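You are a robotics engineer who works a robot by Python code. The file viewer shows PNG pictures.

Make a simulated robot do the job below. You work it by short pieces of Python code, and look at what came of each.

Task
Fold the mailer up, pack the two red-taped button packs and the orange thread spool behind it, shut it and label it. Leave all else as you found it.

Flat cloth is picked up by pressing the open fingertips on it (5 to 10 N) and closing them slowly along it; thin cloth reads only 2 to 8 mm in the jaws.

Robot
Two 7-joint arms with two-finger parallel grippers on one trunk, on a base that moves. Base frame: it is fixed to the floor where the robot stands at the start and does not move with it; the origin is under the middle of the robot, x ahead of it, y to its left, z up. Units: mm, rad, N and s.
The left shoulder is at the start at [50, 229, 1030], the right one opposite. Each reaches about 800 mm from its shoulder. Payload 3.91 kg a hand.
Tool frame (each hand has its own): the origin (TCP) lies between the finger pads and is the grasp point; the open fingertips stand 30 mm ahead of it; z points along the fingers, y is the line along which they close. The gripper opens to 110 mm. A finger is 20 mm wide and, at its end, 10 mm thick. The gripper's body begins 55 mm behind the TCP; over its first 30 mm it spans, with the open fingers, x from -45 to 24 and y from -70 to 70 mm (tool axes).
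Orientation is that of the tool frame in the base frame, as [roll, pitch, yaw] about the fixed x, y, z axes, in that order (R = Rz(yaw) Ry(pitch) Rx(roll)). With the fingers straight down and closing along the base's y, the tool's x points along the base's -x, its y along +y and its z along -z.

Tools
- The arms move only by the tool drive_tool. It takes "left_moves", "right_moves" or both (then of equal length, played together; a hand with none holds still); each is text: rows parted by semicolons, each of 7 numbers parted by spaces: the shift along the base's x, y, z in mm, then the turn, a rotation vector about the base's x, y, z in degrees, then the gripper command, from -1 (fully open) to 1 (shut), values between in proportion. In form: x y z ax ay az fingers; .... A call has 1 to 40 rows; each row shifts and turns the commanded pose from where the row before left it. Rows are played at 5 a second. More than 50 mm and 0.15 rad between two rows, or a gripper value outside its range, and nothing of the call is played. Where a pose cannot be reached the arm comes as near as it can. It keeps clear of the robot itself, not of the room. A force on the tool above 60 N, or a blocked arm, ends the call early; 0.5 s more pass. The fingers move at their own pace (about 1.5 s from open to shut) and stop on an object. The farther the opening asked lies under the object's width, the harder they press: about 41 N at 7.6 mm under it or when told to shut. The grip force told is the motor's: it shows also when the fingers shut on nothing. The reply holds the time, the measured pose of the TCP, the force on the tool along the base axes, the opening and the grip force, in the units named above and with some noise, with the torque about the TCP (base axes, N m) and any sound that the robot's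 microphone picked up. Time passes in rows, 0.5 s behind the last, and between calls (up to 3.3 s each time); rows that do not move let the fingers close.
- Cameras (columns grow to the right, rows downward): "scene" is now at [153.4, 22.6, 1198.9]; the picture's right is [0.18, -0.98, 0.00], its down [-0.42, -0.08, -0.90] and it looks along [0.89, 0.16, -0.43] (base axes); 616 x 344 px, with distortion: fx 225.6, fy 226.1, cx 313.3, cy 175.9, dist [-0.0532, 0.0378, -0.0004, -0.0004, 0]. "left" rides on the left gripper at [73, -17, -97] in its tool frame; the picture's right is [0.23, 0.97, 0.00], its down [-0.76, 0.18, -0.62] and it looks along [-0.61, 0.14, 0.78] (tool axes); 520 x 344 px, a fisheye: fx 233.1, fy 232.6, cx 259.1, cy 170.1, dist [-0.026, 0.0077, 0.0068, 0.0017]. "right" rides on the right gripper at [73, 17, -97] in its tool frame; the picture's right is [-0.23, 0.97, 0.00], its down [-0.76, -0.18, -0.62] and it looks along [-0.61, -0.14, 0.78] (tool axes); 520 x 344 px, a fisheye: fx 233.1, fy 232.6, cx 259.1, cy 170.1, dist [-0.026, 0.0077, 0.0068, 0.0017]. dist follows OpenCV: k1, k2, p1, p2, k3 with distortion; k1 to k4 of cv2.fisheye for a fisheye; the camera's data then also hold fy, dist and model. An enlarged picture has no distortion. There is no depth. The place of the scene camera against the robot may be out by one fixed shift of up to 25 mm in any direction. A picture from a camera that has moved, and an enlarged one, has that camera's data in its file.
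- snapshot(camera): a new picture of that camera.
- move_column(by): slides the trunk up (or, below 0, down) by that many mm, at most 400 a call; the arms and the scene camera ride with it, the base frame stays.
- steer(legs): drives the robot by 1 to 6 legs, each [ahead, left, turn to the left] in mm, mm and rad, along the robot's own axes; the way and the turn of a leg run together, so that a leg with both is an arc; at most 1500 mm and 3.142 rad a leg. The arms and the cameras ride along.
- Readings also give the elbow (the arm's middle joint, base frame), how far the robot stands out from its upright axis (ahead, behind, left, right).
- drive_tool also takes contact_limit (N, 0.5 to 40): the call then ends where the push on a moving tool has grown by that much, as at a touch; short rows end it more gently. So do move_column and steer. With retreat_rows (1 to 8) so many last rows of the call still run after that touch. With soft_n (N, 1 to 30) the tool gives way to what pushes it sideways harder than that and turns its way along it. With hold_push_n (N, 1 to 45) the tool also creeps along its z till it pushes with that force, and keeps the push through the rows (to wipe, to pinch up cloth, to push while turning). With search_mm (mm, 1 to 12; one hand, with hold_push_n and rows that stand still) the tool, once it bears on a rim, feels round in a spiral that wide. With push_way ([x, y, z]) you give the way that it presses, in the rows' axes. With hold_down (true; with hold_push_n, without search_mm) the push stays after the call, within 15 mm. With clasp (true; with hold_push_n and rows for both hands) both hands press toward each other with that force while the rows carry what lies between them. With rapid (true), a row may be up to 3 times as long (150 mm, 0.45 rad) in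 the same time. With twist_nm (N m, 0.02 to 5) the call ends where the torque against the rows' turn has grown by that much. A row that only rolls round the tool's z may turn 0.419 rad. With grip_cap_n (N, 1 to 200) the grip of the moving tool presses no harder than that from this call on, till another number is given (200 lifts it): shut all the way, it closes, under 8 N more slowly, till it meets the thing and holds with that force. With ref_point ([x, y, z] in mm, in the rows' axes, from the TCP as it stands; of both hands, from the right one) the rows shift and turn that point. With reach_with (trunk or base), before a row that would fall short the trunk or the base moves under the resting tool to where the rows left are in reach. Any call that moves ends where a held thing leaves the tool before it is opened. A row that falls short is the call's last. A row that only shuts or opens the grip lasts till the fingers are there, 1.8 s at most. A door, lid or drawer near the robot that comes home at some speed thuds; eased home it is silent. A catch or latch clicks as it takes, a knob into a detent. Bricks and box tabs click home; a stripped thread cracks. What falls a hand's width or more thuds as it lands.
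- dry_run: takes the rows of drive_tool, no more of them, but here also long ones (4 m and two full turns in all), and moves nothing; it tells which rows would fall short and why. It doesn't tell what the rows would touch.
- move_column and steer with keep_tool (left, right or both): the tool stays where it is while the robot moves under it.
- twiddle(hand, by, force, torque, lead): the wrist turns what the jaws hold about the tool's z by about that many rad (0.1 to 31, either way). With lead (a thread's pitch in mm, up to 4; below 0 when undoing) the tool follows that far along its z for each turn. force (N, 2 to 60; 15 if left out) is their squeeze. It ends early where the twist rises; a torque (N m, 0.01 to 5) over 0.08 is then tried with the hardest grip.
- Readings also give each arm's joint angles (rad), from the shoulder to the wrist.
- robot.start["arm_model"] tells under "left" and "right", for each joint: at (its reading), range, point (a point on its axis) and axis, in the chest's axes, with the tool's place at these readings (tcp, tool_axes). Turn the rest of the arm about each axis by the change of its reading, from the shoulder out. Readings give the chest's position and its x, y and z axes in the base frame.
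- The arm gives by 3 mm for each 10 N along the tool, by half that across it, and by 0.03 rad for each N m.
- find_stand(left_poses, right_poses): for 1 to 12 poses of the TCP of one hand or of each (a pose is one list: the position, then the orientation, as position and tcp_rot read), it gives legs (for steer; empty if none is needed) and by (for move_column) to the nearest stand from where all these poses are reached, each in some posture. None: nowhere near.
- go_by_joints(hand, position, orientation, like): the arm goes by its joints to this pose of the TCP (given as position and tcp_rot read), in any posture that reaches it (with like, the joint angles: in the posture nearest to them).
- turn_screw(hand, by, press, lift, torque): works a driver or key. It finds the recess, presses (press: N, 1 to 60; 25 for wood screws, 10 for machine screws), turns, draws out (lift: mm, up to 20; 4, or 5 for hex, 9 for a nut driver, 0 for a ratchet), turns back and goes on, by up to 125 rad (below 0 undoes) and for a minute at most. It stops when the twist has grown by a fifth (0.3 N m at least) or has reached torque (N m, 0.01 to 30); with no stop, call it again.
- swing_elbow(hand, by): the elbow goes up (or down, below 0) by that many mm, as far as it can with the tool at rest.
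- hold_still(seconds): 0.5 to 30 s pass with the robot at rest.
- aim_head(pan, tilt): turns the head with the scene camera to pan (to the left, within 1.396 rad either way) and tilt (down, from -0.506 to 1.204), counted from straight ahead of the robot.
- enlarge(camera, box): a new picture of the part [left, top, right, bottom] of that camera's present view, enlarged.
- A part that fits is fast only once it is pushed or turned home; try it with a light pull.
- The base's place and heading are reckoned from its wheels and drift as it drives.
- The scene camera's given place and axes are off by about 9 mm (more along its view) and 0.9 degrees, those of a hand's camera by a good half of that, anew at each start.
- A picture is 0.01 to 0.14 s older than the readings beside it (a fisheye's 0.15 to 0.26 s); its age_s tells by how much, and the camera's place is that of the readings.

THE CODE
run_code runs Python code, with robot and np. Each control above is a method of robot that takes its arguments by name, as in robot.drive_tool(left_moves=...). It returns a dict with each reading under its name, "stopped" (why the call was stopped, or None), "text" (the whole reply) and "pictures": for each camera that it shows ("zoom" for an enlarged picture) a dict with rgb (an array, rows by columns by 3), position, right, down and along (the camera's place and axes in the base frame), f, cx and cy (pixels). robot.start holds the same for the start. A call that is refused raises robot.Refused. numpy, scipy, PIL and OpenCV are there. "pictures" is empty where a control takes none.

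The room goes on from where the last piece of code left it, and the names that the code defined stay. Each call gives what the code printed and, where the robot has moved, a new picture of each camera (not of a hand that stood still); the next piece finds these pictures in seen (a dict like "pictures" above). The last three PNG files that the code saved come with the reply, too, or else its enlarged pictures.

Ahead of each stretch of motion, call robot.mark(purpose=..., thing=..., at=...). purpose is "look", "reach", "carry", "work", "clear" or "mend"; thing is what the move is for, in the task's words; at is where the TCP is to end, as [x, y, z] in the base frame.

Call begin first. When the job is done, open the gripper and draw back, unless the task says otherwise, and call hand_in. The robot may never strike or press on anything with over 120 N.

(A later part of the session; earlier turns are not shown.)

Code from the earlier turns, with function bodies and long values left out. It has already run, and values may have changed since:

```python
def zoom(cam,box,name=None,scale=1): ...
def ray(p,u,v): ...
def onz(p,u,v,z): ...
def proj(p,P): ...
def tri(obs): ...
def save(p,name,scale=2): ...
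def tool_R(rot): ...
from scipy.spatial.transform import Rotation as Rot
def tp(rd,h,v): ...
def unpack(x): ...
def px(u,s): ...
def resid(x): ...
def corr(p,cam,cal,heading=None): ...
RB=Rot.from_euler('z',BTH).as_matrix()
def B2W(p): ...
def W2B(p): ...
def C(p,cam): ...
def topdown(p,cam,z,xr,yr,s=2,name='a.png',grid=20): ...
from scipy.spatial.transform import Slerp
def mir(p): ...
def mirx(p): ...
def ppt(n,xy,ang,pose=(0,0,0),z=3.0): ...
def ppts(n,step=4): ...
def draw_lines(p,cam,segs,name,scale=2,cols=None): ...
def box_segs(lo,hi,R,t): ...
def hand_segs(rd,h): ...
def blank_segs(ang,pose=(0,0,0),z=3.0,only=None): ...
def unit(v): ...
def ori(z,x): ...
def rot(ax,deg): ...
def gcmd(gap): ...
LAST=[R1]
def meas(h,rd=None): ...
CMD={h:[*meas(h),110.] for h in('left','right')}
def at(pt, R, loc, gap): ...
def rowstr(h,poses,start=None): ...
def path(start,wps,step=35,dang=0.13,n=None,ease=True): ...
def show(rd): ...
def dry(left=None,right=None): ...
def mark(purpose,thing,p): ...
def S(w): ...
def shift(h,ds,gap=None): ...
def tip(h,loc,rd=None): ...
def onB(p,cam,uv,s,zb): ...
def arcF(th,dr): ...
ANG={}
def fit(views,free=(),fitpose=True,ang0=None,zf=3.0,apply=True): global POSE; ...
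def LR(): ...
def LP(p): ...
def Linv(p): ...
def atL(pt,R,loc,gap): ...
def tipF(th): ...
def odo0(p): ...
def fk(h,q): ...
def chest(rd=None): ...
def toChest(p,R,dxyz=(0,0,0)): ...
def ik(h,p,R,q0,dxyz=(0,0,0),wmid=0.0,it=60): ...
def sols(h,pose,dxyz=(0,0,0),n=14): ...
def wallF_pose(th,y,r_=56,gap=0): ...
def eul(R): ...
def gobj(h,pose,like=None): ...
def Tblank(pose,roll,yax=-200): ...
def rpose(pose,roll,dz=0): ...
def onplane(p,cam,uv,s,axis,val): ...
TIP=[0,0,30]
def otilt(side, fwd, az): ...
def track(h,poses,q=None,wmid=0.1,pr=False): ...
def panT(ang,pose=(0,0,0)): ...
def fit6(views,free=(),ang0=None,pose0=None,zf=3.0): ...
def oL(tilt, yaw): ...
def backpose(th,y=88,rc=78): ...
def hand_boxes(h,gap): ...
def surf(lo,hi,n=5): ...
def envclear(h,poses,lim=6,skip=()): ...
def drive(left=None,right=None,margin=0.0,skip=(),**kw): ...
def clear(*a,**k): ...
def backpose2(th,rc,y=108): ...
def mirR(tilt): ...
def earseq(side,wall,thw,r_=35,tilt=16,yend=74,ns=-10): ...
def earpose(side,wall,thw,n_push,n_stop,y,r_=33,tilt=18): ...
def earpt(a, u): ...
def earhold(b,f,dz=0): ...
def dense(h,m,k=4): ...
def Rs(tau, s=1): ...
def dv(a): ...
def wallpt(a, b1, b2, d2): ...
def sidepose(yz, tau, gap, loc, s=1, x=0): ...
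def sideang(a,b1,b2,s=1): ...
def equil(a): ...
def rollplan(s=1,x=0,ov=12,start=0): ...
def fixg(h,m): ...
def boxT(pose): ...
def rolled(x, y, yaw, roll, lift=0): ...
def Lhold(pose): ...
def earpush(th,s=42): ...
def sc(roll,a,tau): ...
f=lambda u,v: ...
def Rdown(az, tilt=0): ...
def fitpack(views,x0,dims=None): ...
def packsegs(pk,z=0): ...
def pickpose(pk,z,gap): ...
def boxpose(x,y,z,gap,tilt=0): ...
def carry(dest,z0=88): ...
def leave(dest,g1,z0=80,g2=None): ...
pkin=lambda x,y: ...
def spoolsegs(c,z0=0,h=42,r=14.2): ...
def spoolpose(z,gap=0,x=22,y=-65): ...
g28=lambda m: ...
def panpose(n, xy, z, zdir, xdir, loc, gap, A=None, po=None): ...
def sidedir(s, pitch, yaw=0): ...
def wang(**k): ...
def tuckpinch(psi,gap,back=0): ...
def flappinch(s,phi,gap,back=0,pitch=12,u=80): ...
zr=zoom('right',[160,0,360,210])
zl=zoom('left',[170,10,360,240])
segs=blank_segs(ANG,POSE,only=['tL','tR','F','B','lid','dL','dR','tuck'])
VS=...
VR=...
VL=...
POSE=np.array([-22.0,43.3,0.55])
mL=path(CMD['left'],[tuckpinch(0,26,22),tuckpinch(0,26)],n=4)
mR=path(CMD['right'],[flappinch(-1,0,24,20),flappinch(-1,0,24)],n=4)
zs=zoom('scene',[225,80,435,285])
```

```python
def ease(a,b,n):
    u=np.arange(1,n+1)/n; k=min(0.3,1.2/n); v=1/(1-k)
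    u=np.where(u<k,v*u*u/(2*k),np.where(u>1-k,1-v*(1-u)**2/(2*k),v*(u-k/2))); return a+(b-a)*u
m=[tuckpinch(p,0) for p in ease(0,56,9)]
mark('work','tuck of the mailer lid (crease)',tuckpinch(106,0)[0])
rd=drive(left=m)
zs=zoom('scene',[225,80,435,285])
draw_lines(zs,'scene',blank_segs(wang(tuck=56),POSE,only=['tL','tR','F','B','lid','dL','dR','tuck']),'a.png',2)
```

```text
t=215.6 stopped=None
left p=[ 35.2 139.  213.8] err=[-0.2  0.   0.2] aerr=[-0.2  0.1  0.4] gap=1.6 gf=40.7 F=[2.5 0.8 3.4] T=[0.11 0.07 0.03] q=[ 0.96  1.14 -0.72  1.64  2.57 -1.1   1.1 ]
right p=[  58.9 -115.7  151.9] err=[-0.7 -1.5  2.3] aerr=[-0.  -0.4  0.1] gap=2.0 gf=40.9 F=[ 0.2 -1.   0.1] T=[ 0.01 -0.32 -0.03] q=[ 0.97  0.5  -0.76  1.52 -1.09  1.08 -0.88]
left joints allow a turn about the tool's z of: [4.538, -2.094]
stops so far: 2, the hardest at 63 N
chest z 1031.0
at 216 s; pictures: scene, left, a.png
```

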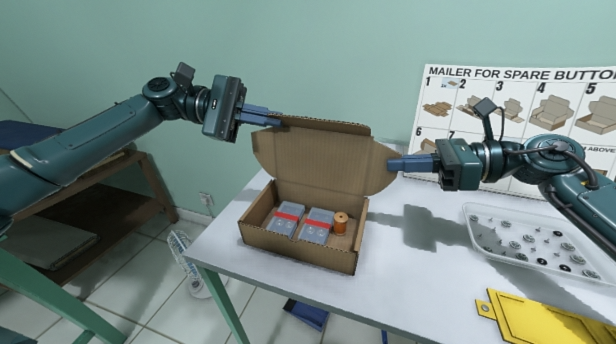

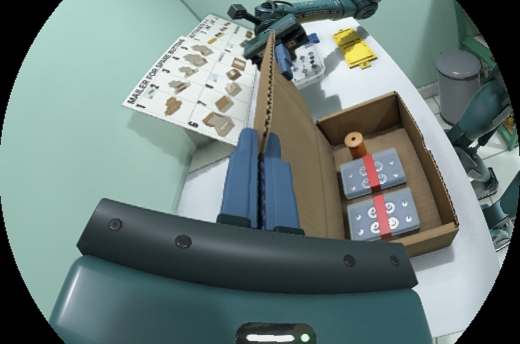

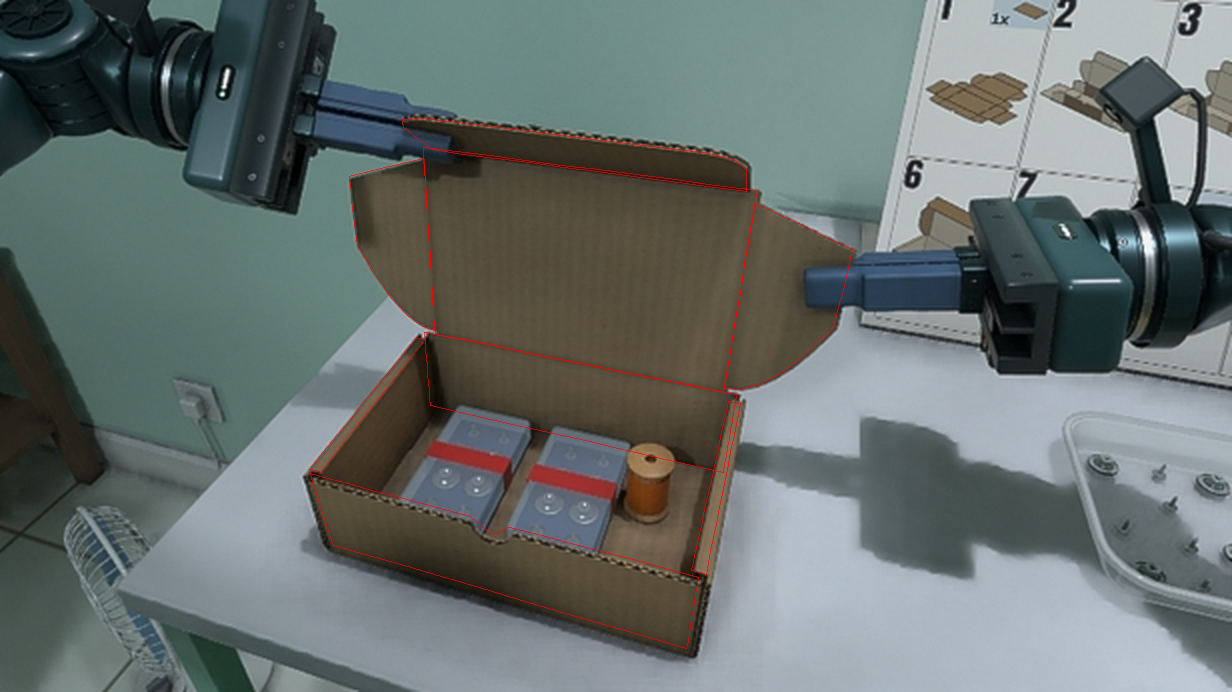

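```python
DL=np.array([0,1.5,0])
def fp(s,*a,**k):
    P=flappinch(s,*a,**k)
    if s>0: P[0]=P[0]+DL
    return P
m1=[tuckpinch(p,0) for p in ease(56,106,8)]
FL_=fp(1,0,24,36)
mid=panpose('lid',(128.5+118,166),14,sidedir(1,13),[1,0,0],TIP,24); mid[1]=Slerp([0,1],Rot.from_matrix([tuckpinch(54,0)[1],FL_[1]]))(0.6).as_matrix(); mid[0]=ppt('lid',(128.5+122,166),ANG,POSE,14)-mid[1]@TIP
wps=[tuckpinch(92,9),tuckpinch(72,18),tuckpinch(56,24,6),tuckpinch(50,24,42),mid,FL_]
m2=path(m1[-1],wps,step=30,dang=0.14)
old=CMD['left']; CMD['left']=m1[-1]; m2=fixg('left',m2); D=dense('left',m2); CMD['left']=old
print(len(m2),clear('left',D,wang(tuck=53),POSE,skip=('tuck',)))
for r in(48,53,58): print(r,clear('left',D[30:],wang(tuck=r),POSE))
cl=clear('left',D,wang(tuck=53),POSE,skip=('tuck',)); assert min([x[0] for x in cl]+[9])>3
rd=drive(left=m1,quiet=True); print(rd['stopped'],(RB.T@np.array(rd['left_ft_force'])).round(1),(RB.T@np.array(rd['left_ft_torque'])).round(2))
zs0=zoom('scene',[225,80,435,285]); draw_lines(zs0,'scene',blank_segs(wang(tuck=106),POSE,only=['tL','tR','F','B','lid','dL','dR','tuck']),'b.png',2)
```

```text
17 []
48 [(4.1, ('f-', 'tuck'), 0), (4.7, ('f-u', 'tuck'), 0)]
53 [(7.9, ('f-', 'tuck'), 0)]
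58 [(6.1, ('f+', 'tuck'), 3)]
None [ 0.1 -0.3  3.4] [-0.13  0.07 -0.01]
at 218 s; pictures: scene, left, b.png
```

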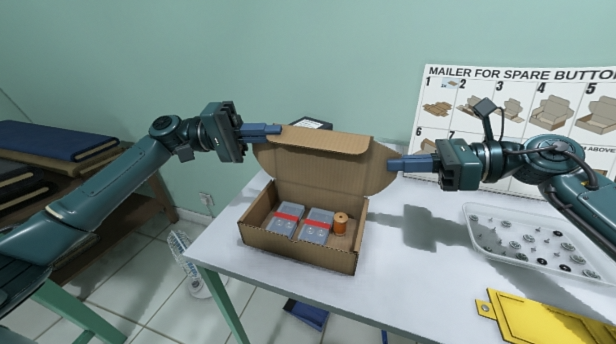

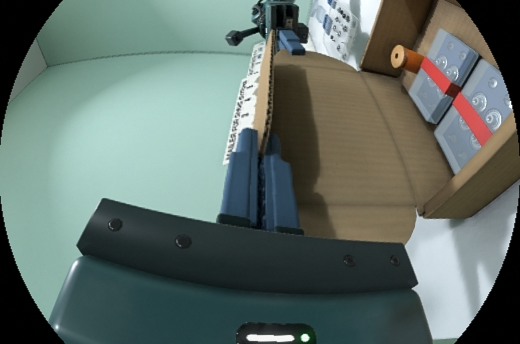

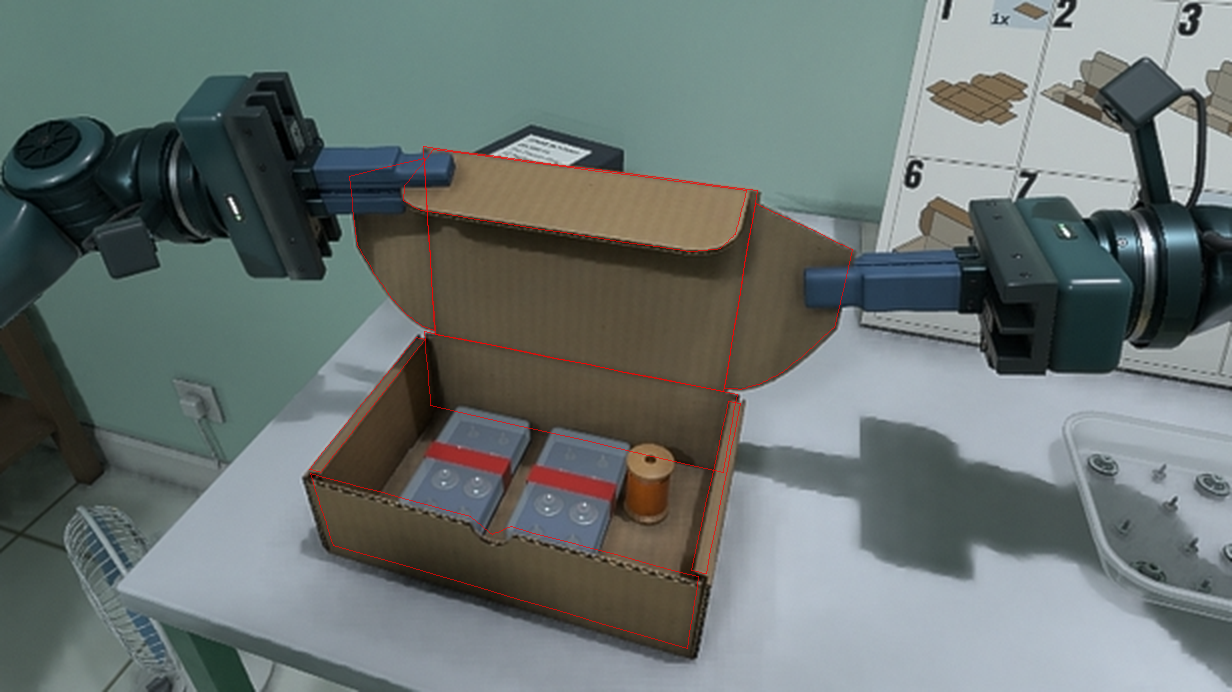

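```python
mark('reach','left flap of the mailer lid',fp(1,0,0)[0])
rd=drive(left=m2)
ANG['tuck']=53
zs=zoom('scene',[225,80,435,285])
zl=zoom('left',[170,10,360,240])
segs=blank_segs(ANG,POSE,only=['tL','tR','F','B','lid','dL','dR','tuck'])
draw_lines(zs,'scene',segs+hand_segs(LAST[0],'left')[:24],'a.png',2)
draw_lines(zl,'left',segs,'c.png',2)
```

```text
t=221.4 stopped=None
left p=[ 57.3 238.8 156.2] err=[ 0.3 -0.3 -0.8] aerr=[-0.2  0.2  0.1] gap=24.7 gf=0.1 F=[ 0.2  0.1 -1.3] T=[ 0.02 -0.01 -0.01] q=[ 1.09  0.98 -0.79  1.03  2.54 -1.71  1.83]
right p=[  58.7 -115.5  151.7] err=[-0.9 -1.2  2.1] aerr=[0.2 0.  0. ] gap=1.5 gf=40.9 F=[0.6 0.3 3.1] T=[ 0.   -0.04 -0.04] q=[ 0.98  0.5  -0.76  1.53 -1.08  1.08 -0.86]
left joints allow a turn about the tool's z of: [5.061, -1.222]
stops so far: 2, the hardest at 63 N
chest z 1027.0
at 221 s; pictures: scene, left, a.png, c.png
```

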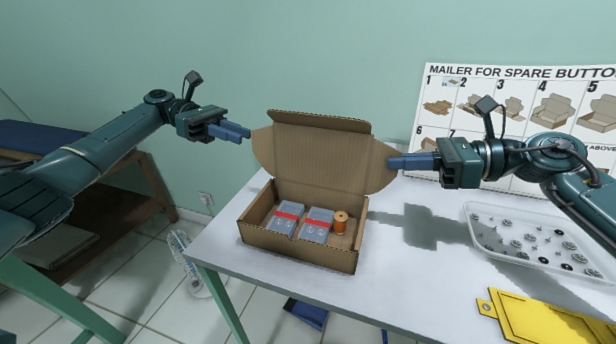

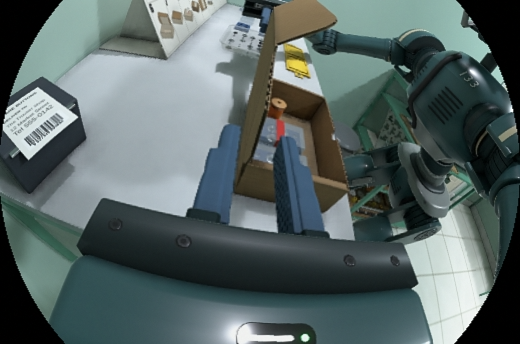

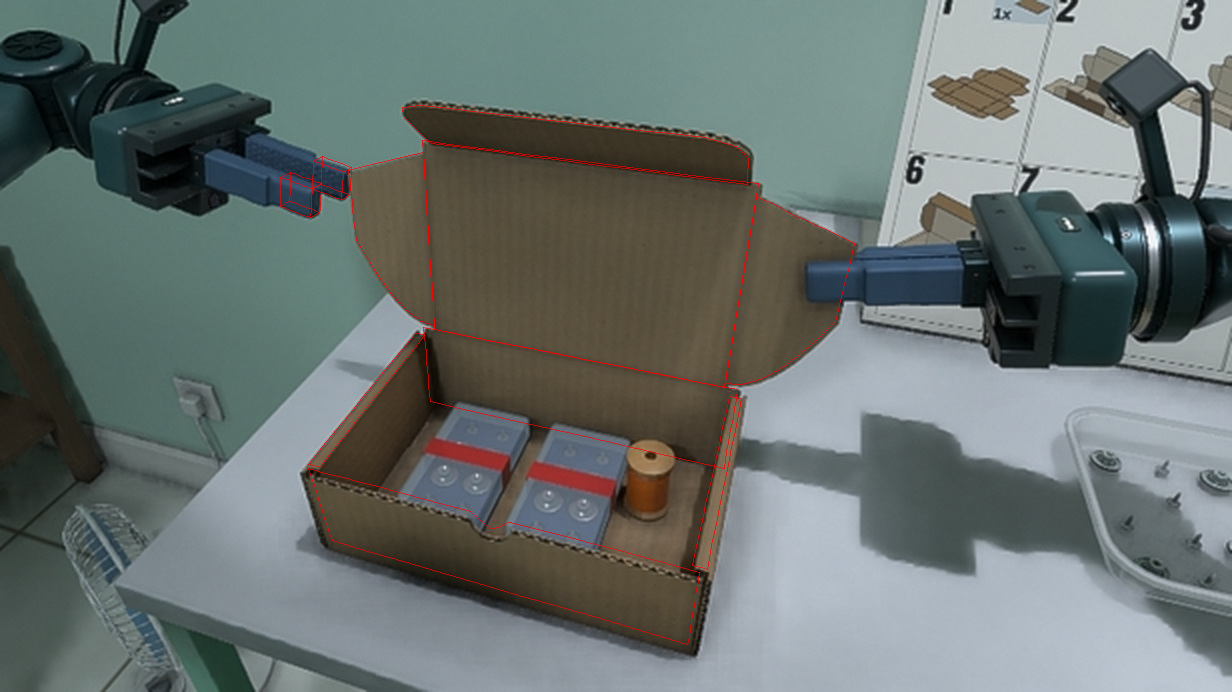

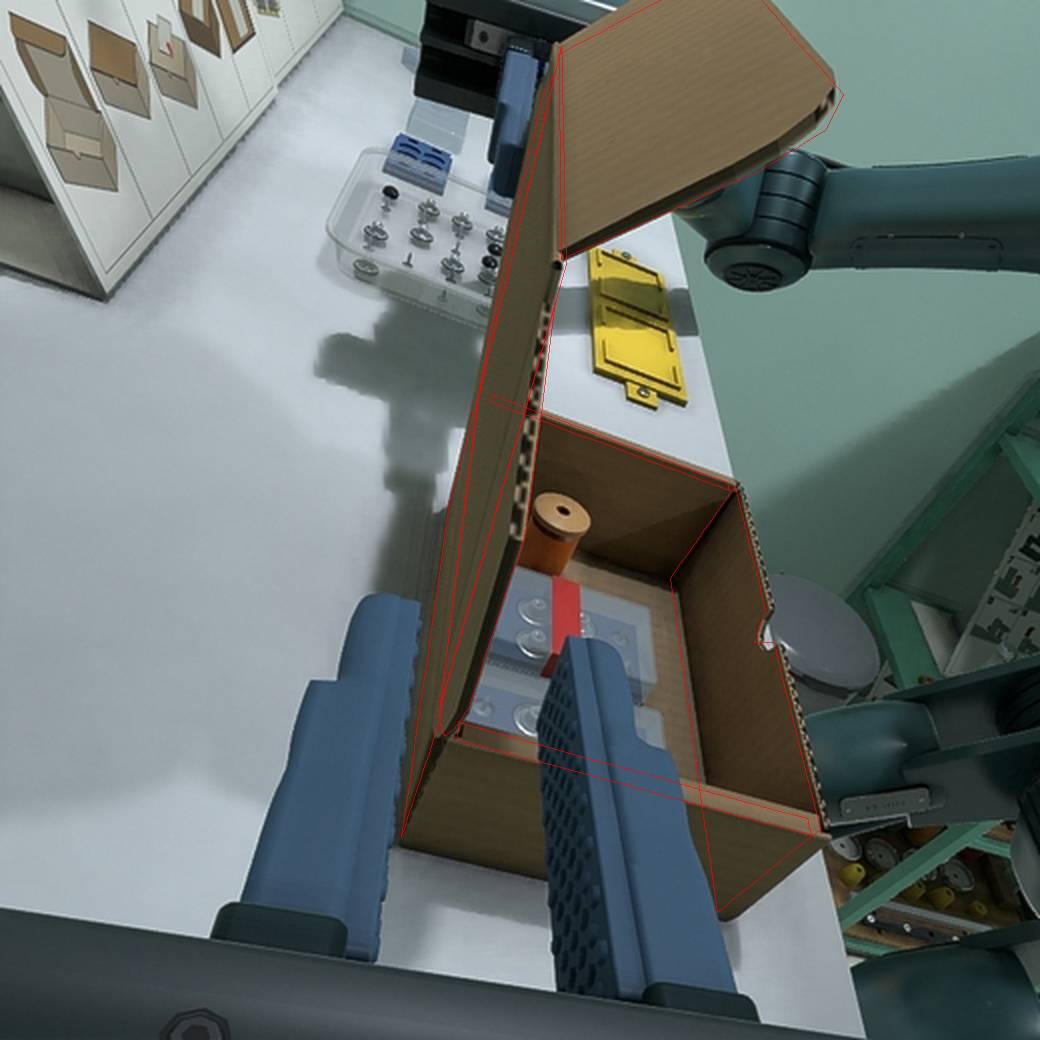

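```python
DL=np.array([0,0.5,0])
m=path(CMD['left'],[fp(1,0,24.7,18),fp(1,0,24.7)],n=4)
drive(left=m,quiet=True); rd=drive(left=[fp(1,0,0)])
BET=16.;PIT=10.
def vpose(s,phi,lam,gap,sc=None,lift=0):
    # front finger on the flap's outer face; hand fixed in the lid's frame
    k='dL' if s>0 else 'dR'; A=wang(**{k:phi,'lid':lam}); T=panT(A,POSE)
    R=T['lid'][0]@ori(sidedir(s,PIT,BET),[1,0,0])
    f=np.sign((T['lid'][0].T@R[:,1])[2])          # which finger is the front one
    back=phi<90-BET
    d=(46 if back else 37) if sc is None else sc
    pt=T[k][0]@np.array([128.5+100,s*(97+d),-lift])+T[k][1]
    P=at(pt,R,[10,f*(gap/2+(9 if back else 0)),30],gap)
    if s>0: P[0]=P[0]+DL
    return P
L0=ANG['lid']
for s,h in((1,'left'),(-1,'right')):
    for phi,g in((30,46),(45,46),(60,46),(73,46),(85,46),(100,46),(100,38)):
        P=vpose(s,phi,L0,g); print(h,phi,g,Linv(P[0]+P[1]@TIP).round(1),[c[:2] for c in clear(h,[P],wang(dL=phi,dR=phi),POSE)])
    for lam in(20,40,55,62):
        P=vpose(s,100,lam,38); print(h,'lid',lam,Linv(P[0]+P[1]@TIP).round(1),[c[:2] for c in clear(h,[P],wang(dL=100,dR=100,lid=lam),POSE) if c[1][1] not in('dL','dR','lid')],(P[0]-235*P[1][:,2]).round())
seq=lambda s:[fp(s,p,0) for p in(15,30,45,60,45,30)]+[vpose(s,p,L0,46) for p in(30,60,100)]+[vpose(s,100,l,38) for l in(20,40,60)]
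dry(left=seq(1),right=seq(-1));
```

```text
t=223.3 stopped=None
left p=[ 57.4 202.4 149.3] err=[ 0.8 -0.5 -0.3] aerr=[-0.1  0.   0.1] gap=1.6 gf=40.3 F=[-0.7 -0.2  0.5] T=[ 0.01 -0.04  0.02] q=[ 1.05  0.99 -0.81  1.16  2.55 -1.58  1.84]
right p=[  58.7 -115.5  151.7] err=[-0.9 -1.2  2.1] aerr=[ 0.   0.1 -0.1] gap=1.5 gf=40.8 F=[1.7 0.8 3.2] T=[ 0.01 -0.04 -0.04] q=[ 0.97  0.5  -0.76  1.53 -1.08  1.08 -0.87]
left_mean force: [0.01, 0.1, 0.22]
right_mean force: [0.39, 0.79, 3.01]
left joints allow a turn about the tool's z of: [5.061, -1.222]
stops so far: 2, the hardest at 63 N
chest z 1028.2
left 30 46 [ 90.  130.9 152.5] [(-0.1, ('f+', 'dL'))]
left 45 46 [ 80.3 123.9 153.5] [(0.2, ('f+', 'dL'))]
left 60 46 [ 72.7 114.6 154.3] [(0.6, ('f+', 'dL'))]
left 73 46 [ 68.3 105.2 154.7] [(0.7, ('f+', 'dL')), (7.8, ('f-', 'dL')), (7.8, ('f-', 'lid'))]
left 85 46 [ 66.5  97.5 154.9] [(0.9, ('f+', 'dL')), (6.1, ('f-', 'lid')), (7.8, ('f-', 'dL'))]
left 100 46 [ 66.5  87.9 154.9] [(0.8, ('f+', 'dL')), (6.1, ('f-', 'lid'))]
left 100 38 [ 62.7  89.  155.3] [(-1.4, ('f-', 'lid')), (0.8, ('f+', 'dL')), (2.5, ('f-', 'dL')), (6.8, ('f-u', 'dL')), (6.8, ('f-u', 'lid'))]
left lid 20 [ 30.  89. 146.] [] [ 62. 384. 209.]
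left lid 40 [  4.4  89.  127. ] [] [ 11. 383. 206.]
left lid 55 [ -9.7  89.  107.6] [] [-24. 383. 192.]
left lid 62 [-14.4  89.   97.4] [(3.5, ('f+', 'iL')), (3.5, ('f+', 'tL')), (5.8, ('f+', 'oL'))] [-40. 383. 183.]
right 30 46 [  90.  -130.4  152.5] [(0.5, ('f-', 'dR'))]
right 45 46 [  80.3 -123.4  153.5] [(0.5, ('f-', 'dR'))]
right 60 46 [  72.7 -114.1  154.3] [(0.4, ('f-', 'dR'))]
right 73 46 [  68.3 -104.7  154.7] [(0.3, ('f-', 'dR')), (7.8, ('f+', 'dR')), (7.8, ('f+', 'lid'))]
right 85 46 [ 66.5 -97.  154.9] [(0.2, ('f-', 'dR')), (6.0, ('f+', 'lid')), (7.9, ('f+', 'dR'))]
right 100 46 [ 66.5 -87.4 154.9] [(0.2, ('f-', 'dR')), (6.2, ('f+', 'lid'))]
right 100 38 [ 62.7 -88.5 155.3] [(-1.0, ('f+', 'lid')), (0.2, ('f-', 'dR')), (2.6, ('f+', 'dR')), (6.4, ('f+u', 'dR')), (6.4, ('f+u', 'lid'))]
right lid 20 [ 30.  -88.5 146. ] [] [  69. -295.  209.]
right lid 40 [  4.4 -88.5 127. ] [] [  18. -296.  206.]
right lid 55 [ -9.7 -88.5 107.6] [] [ -18. -296.  192.]
right lid 62 [-14.4 -88.5  97.4] [(3.7, ('f-', 'iR')), (3.7, ('f-', 'tR')), (5.9, ('f-', 'oR'))] [ -33. -296.  183.]
every row is in reach
at 223 s; pictures: scene, left
```

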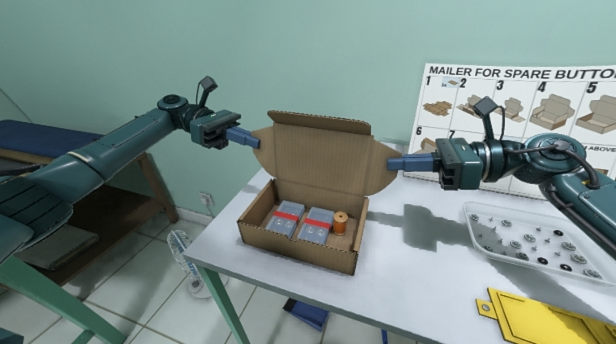

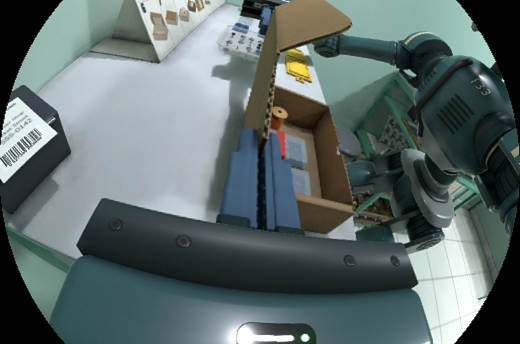

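```python
ph=ease(0,60,12)
mL=[fp(1,p,0) for p in ph]; mR=[fp(-1,p,0) for p in ph]
for h,m in(('left',mL),('right',mR)): print(h,clear(h,m[-1:],wang(dL=60,dR=60),POSE,skip=('dL','dR')),envclear(h,m))
mark('work','side flaps of the mailer lid (crease)',mR[-1][0])
rd=drive(left=mL,right=mR)
print(W2B(rd['left_elbow']),W2B(rd['right_elbow']))
zs=zoom('scene',[205,80,455,285])
draw_lines(zs,'scene',blank_segs(wang(dL=60,dR=60),POSE,only=['tL','tR','F','B','lid','dL','dR','tuck']),'a.png',2)
```

```text
left [] []
right [] []
t=226.8 stopped=None
left p=[  3.8 171.7 156.4] err=[-0.3  0.   1.3] aerr=[-0.2 -0.3 -0.2] gap=1.6 gf=40.6 F=[0.2 1.3 2.4] T=[-0.14  0.06  0.01] q=[-0.15  2.14 -0.21  2.3   2.1   0.35  2.94]
right p=[  6.8 -85.9 158.1] err=[ 0.3 -1.8  3. ] aerr=[ 0.1 -0.1  0.3] gap=1.5 gf=41.0 F=[-0.8 -0.7 -1. ] T=[ 0.18 -0.1   0.07] q=[ 1.64  0.57 -1.69  2.27 -2.87  1.14  1.6 ]
left joints allow a turn about the tool's z of: [6.283, -0.873]
right joints allow a turn about the tool's z of: [0.0, 0.0]
stops so far: 2, the hardest at 63 N
chest z 1028.0
[-360.9464466   389.20340131  385.9       ] [-128.38307319 -478.52782859  243.5       ]
at 227 s; pictures: scene, right, left, a.png
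```

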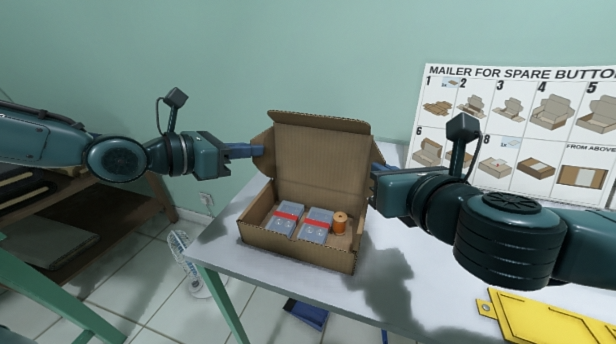

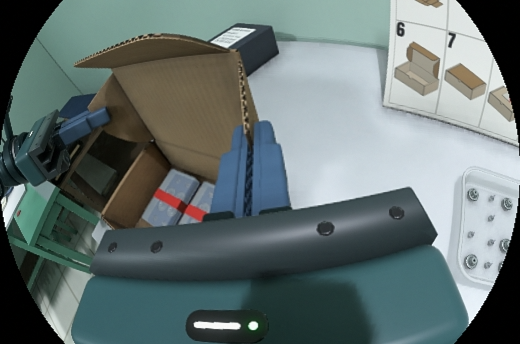

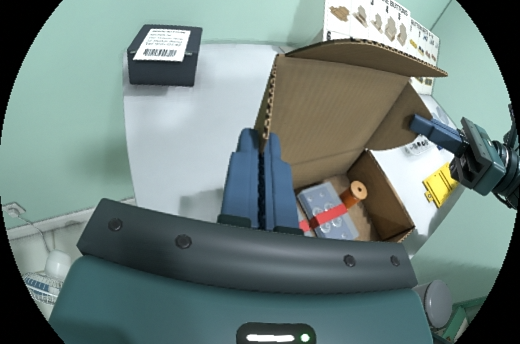

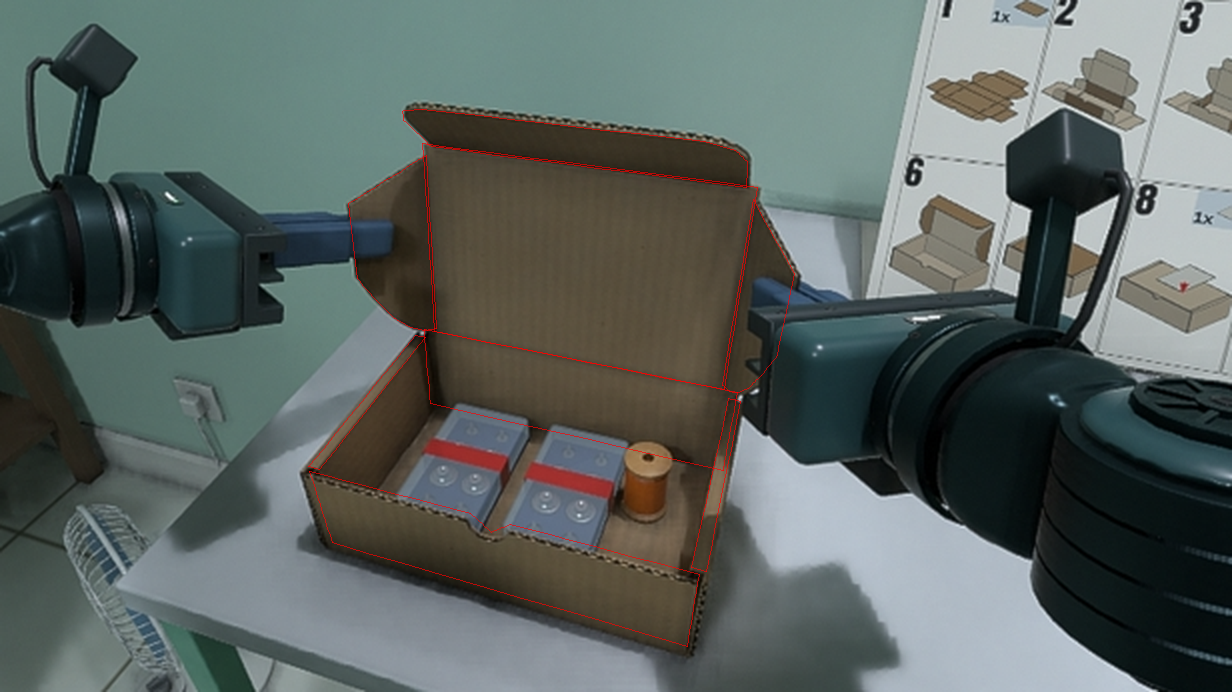

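```python
def trans(s):
    a=fp(s,29,22,4); e=vpose(s,27,L0,46,sc=46,lift=4); d=vpose(s,27,L0,40,sc=62,lift=6)
    sl=Slerp([0,1],Rot.from_matrix([a[1],e[1]]))
    k='dL' if s>0 else 'dR'
    def P(phi,r,f,g,u):
        return at(ppt(k,(128.5+u,s*(97+r)),wang(**{k:phi}),POSE,1.5),sl(f).as_matrix(),TIP,g)
    return [fp(s,46,10),a,P(28,62,0.28,24,85),P(16,66,0.6,28,89),[d[0],d[1],40],e]
MT={}
for s,h in((1,'left'),(-1,'right')):
    MT[h]=fixg(h,path(CMD[h],trans(s),step=18,dang=0.115,n=17)); D=dense(h,MT[h])
    for r in(26,30,34): print(h,r,clear(h,D[22:],wang(dL=r,dR=r),POSE)[:4])
    print([round(m[2]) for m in MT[h]],max(Rot.from_matrix(b[1]@a[1].T).magnitude() for a,b in zip(MT[h],MT[h][1:])))
nxt=lambda s:[vpose(s,p,L0,46) for p in(60,100)]+[vpose(s,100,l,39) for l in(20,40,60)]
dry(left=MT['left']+nxt(1),right=MT['right']+nxt(-1));
tr=track('left',MT['left']+nxt(1),pr=True)
```

```text
left 26 [(2.8, ('f-', 'dL'), 0), (2.9, ('f+', 'dL'), 45), (2.9, ('f-u', 'dL'), 0)]
left 30 [(6.2, ('f+', 'dL'), 45), (6.5, ('f-', 'dL'), 0), (6.5, ('f-u', 'dL'), 0)]
left 34 [(2.7, ('f+', 'dL'), 7), (4.9, ('f+u', 'dL'), 2)]
[0, 5, 9, 13, 16, 20, 20, 20, 24, 24, 24, 29, 33, 36, 40, 46, 46] 0.09129657100776105
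right 26 [(2.6, ('f+', 'dR'), 0), (2.6, ('f+u', 'dR'), 0), (2.8, ('f-', 'dR'), 44)]
right 30 [(6.0, ('f-', 'dR'), 45), (6.3, ('f+', 'dR'), 0), (6.3, ('f+u', 'dR'), 0)]
right 34 [(2.8, ('f-', 'dR'), 7), (5.0, ('f-u', 'dR'), 2)]
[0, 5, 9, 13, 16, 20, 20, 20, 24, 24, 24, 29, 33, 36, 40, 46, 46] 0.09129657100776116
every row is in reach
0 [-0.05  1.94 -0.22  2.28  2.19  0.15  2.73] 0.0 [ 75. 520. 106.] 0.24
1 [ 0.19  1.71 -0.34  2.2   2.19 -0.12  2.6 ] 0.0 [ 62. 537.  38.] 0.31
2 [ 0.49  1.62 -0.58  2.12  2.42 -0.29  2.31] 0.0 [ 63. 539.  10.] 0.39
3 [ 0.55  1.57 -0.62  2.03  2.56 -0.44  2.13] 0.0 [ 71. 539.  -3.] 0.3
4 [ 0.54  1.5  -0.57  1.94  2.58 -0.59  2.07] 0.0 [ 82. 537. -20.] 0.28
5 [ 0.51  1.41 -0.48  1.84  2.55 -0.76  2.06] 0.0 [ 94. 533. -43.] 0.31
6 [ 0.49  1.32 -0.39  1.75  2.51 -0.94  2.05] 0.0 [106. 527. -66.] 0.36
7 [ 0.48  1.23 -0.3   1.65  2.47 -1.13  2.05] 0.0 [117. 519. -87.] 0.4
8 [ 0.53  1.14 -0.25  1.55  2.42 -1.31  2.05] 0.0 [ 134.  509. -106.] 0.44
9 [ 0.62  1.05 -0.25  1.44  2.38 -1.48  2.05] 0.0 [ 158.  495. -119.] 0.49
10 [ 0.73  0.96 -0.28  1.3   2.34 -1.63  2.02] 0.0 [ 185.  480. -122.] 0.38
11 [ 0.84  0.89 -0.33  1.16  2.32 -1.76  1.99] 0.0 [ 211.  466. -119.] 0.25
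12 [ 0.96  0.82 -0.4   1.    2.31 -1.88  1.93] 0.0 [ 238.  451. -109.] 0.12
13 [ 1.08  0.75 -0.48  0.82  2.29 -2.    1.86] 0.0 [264. 433. -94.] 0.01
14 [ 1.24  0.69 -0.73  0.6   2.38 -2.01  1.72] 45.4 [288. 417. -66.] 0.0
15 [ 1.29  0.67 -0.84  0.55  2.43 -2.01  1.69] 41.4 [296. 410. -58.] 0.0
16 [ 1.29  0.67 -0.87  0.56  2.46 -2.01  1.68] 31.2 [297. 409. -58.] 0.0
17 [ 1.15  0.77 -0.76  0.89  2.49 -1.93  1.8 ] 0.0 [268. 434. -83.] 0.08
18 [ 1.08  0.76 -0.7   1.02  2.47 -1.85  1.86] 0.0 [262. 434. -96.] 0.16
19 [ 0.9   0.9  -0.56  1.34  2.42 -1.71  1.59] 0.0 [ 218.  465. -111.] 0.3
20 [ 0.69  1.   -0.41  1.56  2.36 -1.58  1.29] 0.0 [ 176.  485. -124.] 0.43
21 [ 0.42  1.04 -0.22  1.72  2.3  -1.45  0.95] 0.0 [ 133.  495. -137.] 0.56
at 227 s; pictures: scene
```

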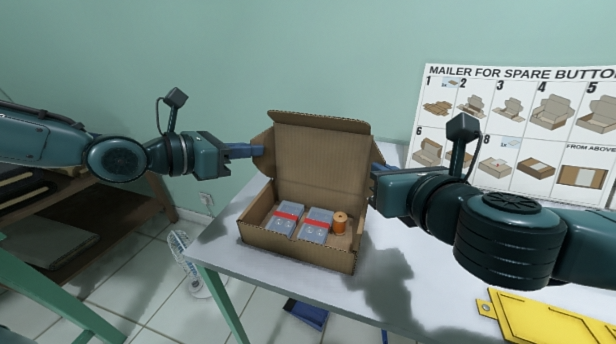

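```python
def vpose(s,phi,lam,gap,sc=None,lift=0,bet=None,B=None,du=0):
    bet=np.interp(phi,[35,85],[7,BET]) if bet is None else bet
    k='dL' if s>0 else 'dR'; A=wang(**{k:phi,'lid':lam})
    if B is not None: A['B']=B
    T=panT(A,POSE)
    R=T['lid'][0]@ori(sidedir(s,PIT,bet),[1,0,0])
    f=np.sign((T['lid'][0].T@R[:,1])[2]); back=phi<90-bet
    d=(46 if back else 37) if sc is None else sc
    pt=T[k][0]@np.array([128.5+100+du,s*(97+d),-lift])+T[k][1]
    P=at(pt,R,[10,f*(gap/2+(9 if back else 0)),30],gap)
    if s>0: P[0]=P[0]+DL
    return P
for s,h in((1,'left'),(-1,'right')):
    MT[h]=fixg(h,path(CMD[h],trans(s),n=16)); D=dense(h,MT[h])
    for r in(26,30,34):
        cl=clear(h,D[22:],wang(dL=r,dR=r),POSE); print(h,r,cl[:3]); assert min([x[0] for x in cl]+[9])>1.5
rd=dry(left=MT['left']+nxt(1),right=MT['right']+nxt(-1)); assert 'every row' in rd['text']
mark('reach','side flaps of the mailer lid (outer faces)',MT['right'][-1][0])
rd=drive(left=MT['left'],right=MT['right'])
ANG.update({'dL':30,'dR':30})
zs=zoom('scene',[205,80,455,285]); zr=zoom('right',[160,0,360,210]); zl=zoom('left',[170,10,370,220])
segs=blank_segs(ANG,POSE,only=['tL','tR','F','B','lid','dL','dR','tuck'])
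draw_lines(zs,'scene',segs,'a.png',2); draw_lines(zr,'right',segs,'b.png',2); draw_lines(zl,'left',segs,'c.png',2)
```

```text
left 26 [(-0.1, ('f-', 'dL'), 0), (-0.1, ('f-u', 'dL'), 0), (2.8, ('f+', 'dL'), 41)]
Traceback (most recent call last):
  File "code145", line 16, in <module>
    cl=clear(h,D[22:],wang(dL=r,dR=r),POSE); print(h,r,cl[:3]); assert min([x[0] for x in cl]+[9])>1.5
                                                                       ^^^^^^^^^^^^^^^^^^^^^^^^^^^^^^^
AssertionError
at 227 s; pictures: none, as the robot has not moved
```

```python
for s,h in((1,'left'),(-1,'right')):
    MT[h]=fixg(h,path(CMD[h],trans(s),n=16)); D=dense(h,MT[h])
    for r in(26,30,34):
        cl=clear(h,D[27:],wang(dL=r,dR=r),POSE); print(h,r,cl[:3]); assert min([x[0] for x in cl]+[9])>1.5
rd=dry(left=MT['left']+nxt(1),right=MT['right']+nxt(-1)); assert 'every row' in rd['text']
mark('reach','side flaps of the mailer lid (outer faces)',MT['right'][-1][0])
rd=drive(left=MT['left'],right=MT['right'])
ANG.update({'dL':30,'dR':30})
zs=zoom('scene',[205,80,455,285]); zr=zoom('right',[160,0,360,210]); zl=zoom('left',[170,10,370,220])
segs=blank_segs(ANG,POSE,only=['tL','tR','F','B','lid','dL','dR','tuck'])
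draw_lines(zs,'scene',segs,'a.png',2); draw_lines(zr,'right',segs,'b.png',2); draw_lines(zl,'left',segs,'c.png',2)
```

```text
left 26 [(2.8, ('f+', 'dL'), 36), (6.7, ('f-', 'dL'), 0), (7.0, ('f-u', 'dL'), 0)]
left 30 [(6.1, ('f+', 'dL'), 36)]
left 34 [(3.7, ('f+', 'dL'), 4), (5.2, ('f+u', 'dL'), 0)]
right 26 [(2.6, ('f-', 'dR'), 35), (6.4, ('f+', 'dR'), 0), (6.7, ('f+u', 'dR'), 0)]
right 30 [(5.8, ('f-', 'dR'), 36)]
right 34 [(3.8, ('f-', 'dR'), 4), (5.3, ('f-u', 'dR'), 0)]
every row is in reach
t=230.5 stopped=None
left p=[ 77.4 211.  156.7] err=[ 0.5 -1.4  0.1] aerr=[ 0.   0.  -0.1] gap=46.3 gf=0.1 F=[ 0.  -0.4 -0.3] T=[0.01 0.03 0.01] q=[ 1.13  0.78 -0.7   0.83  2.42 -1.87  1.81]
right p=[  80.2 -124.2  157.7] err=[ 0.1 -0.8  1.1] aerr=[-0.3  0.1  0.1] gap=45.7 gf=0.2 F=[0.3 0.6 0. ] T=[ 0.01 -0.03  0.  ] q=[ 1.94  0.43 -2.39  1.3  -2.52 -1.11  1.21]
left joints allow a turn about the tool's z of: [4.887, -1.222]
right joints allow a turn about the tool's z of: [1.745, -4.363]
stops so far: 2, the hardest at 63 N
chest z 1032.3
at 231 s; pictures: scene, right, left, a.png, b.png, c.png
```

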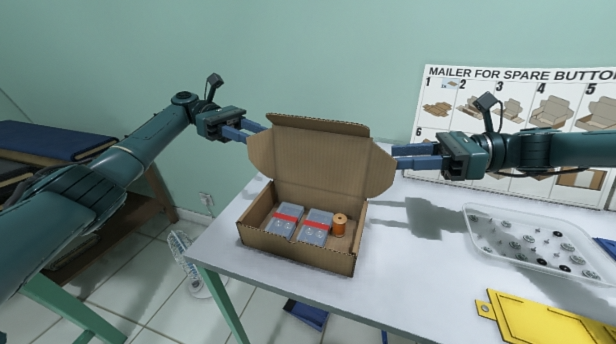

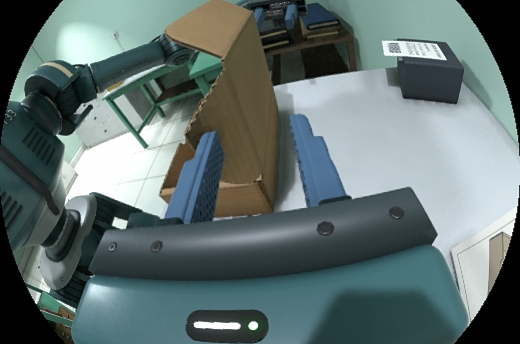

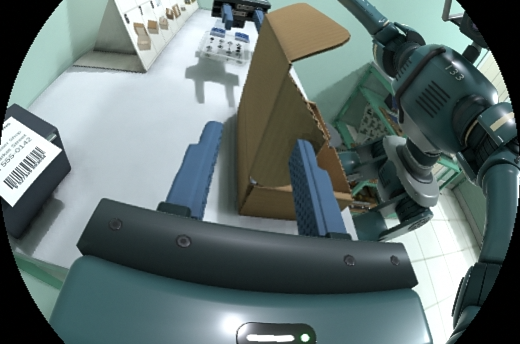

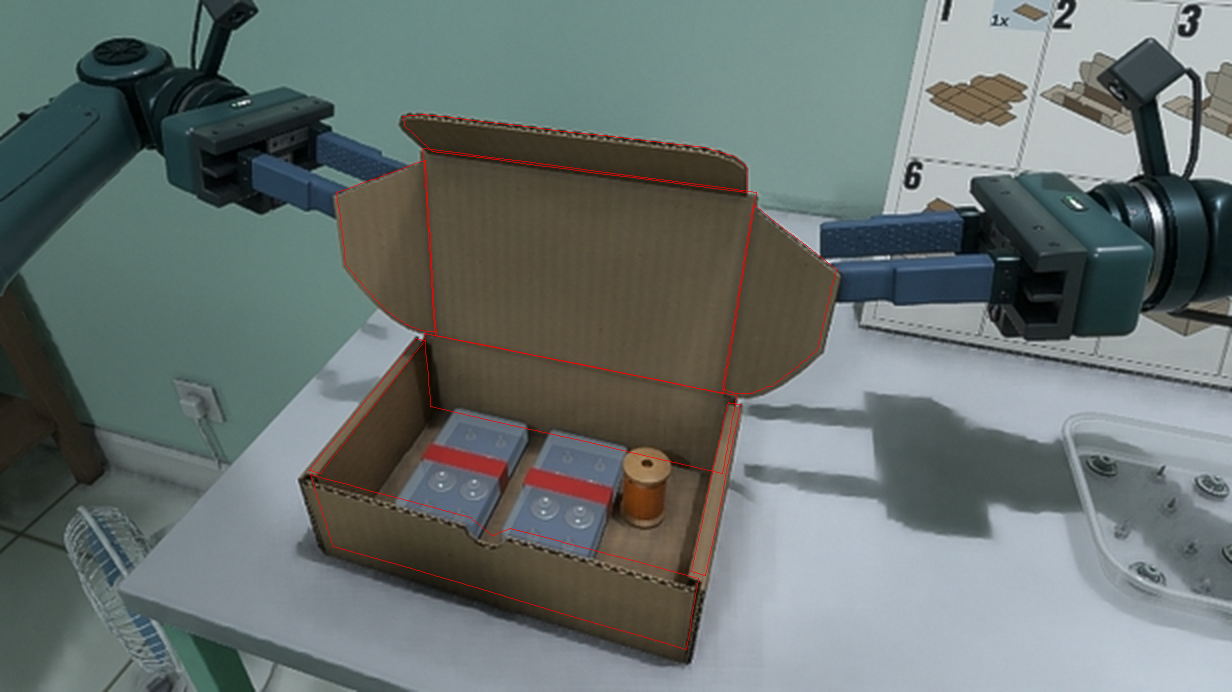

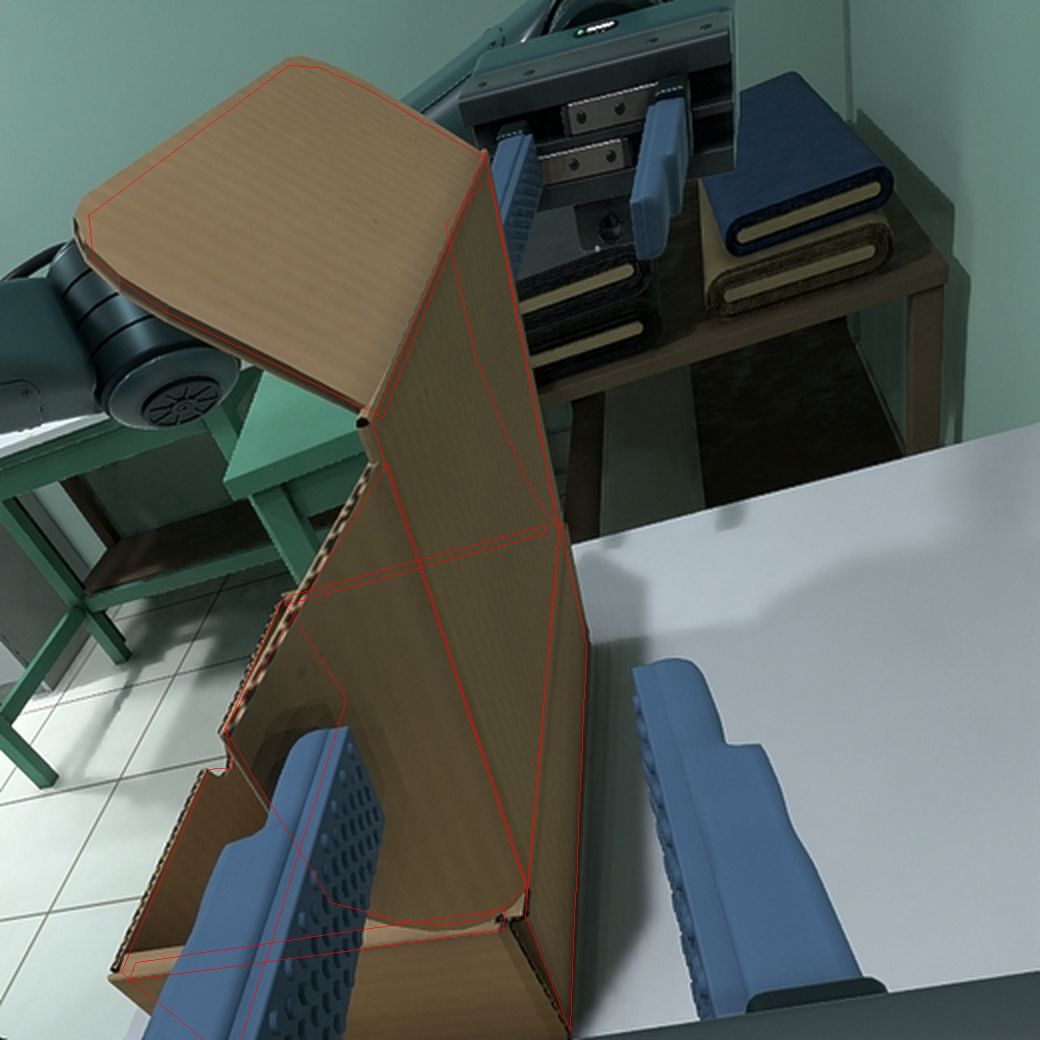

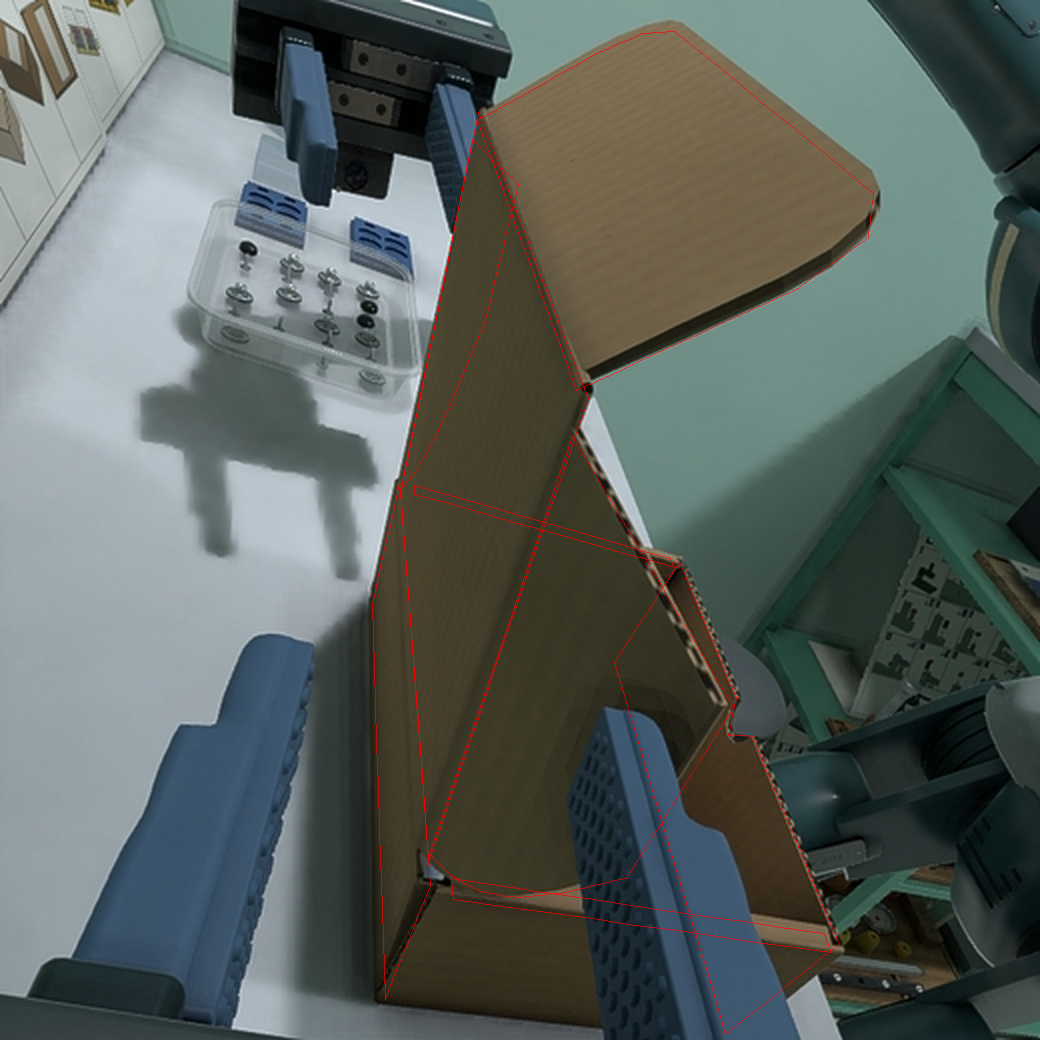

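```python
POSE=np.array([-22.8,43.6,0.55])
ph=ease(30,100,9)
mL=[vpose(1,p,L0,46) for p in ph]; mR=[vpose(-1,p,L0,46) for p in ph]
rd=dry(left=mL+nxt(1)[2:],right=mR+nxt(-1)[2:]); assert 'every row' in rd['text']
mark('work','side flaps of the mailer lid (fold in)',mR[-1][0])
rd=drive(left=mL,right=mR)
ANG.update({'dL':100,'dR':100})
zs=zoom('scene',[205,80,455,285]); zr=zoom('right',[160,0,360,210]); zl=zoom('left',[170,10,370,220])
segs=blank_segs(ANG,POSE,only=['tL','tR','F','B','lid','dL','dR','tuck'])
draw_lines(zs,'scene',segs,'a.png',2); draw_lines(zr,'right',segs,'b.png',2); draw_lines(zl,'left',segs,'c.png',2)
```

```text
every row is in reach
t=232.7 stopped=None
left p=[ 51.9 161.8 160.4] err=[0.6 1.2 1.1] aerr=[ 0.1  0.3 -0.1] gap=46.3 gf=0.8 F=[0.9 3.7 0.1] T=[-0.02  0.01 -0.14] q=[ 1.07  0.76 -0.68  1.02  2.46 -1.86  1.87]
right p=[ 54.  -73.2 160.6] err=[ 0.5 -1.7  1.3] aerr=[-0.1 -0.2  0.1] gap=45.8 gf=0.2 F=[ 0.  -3.4  0.9] T=[ 0.01 -0.    0.08] q=[ 1.91  0.3  -2.34  1.25 -2.53 -1.18  1.22]
left joints allow a turn about the tool's z of: [4.887, -1.222]
right joints allow a turn about the tool's z of: [1.745, -4.363]
stops so far: 2, the hardest at 63 N
chest z 1032.3
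at 233 s; pictures: scene, right, left, a.png, b.png, c.png
```

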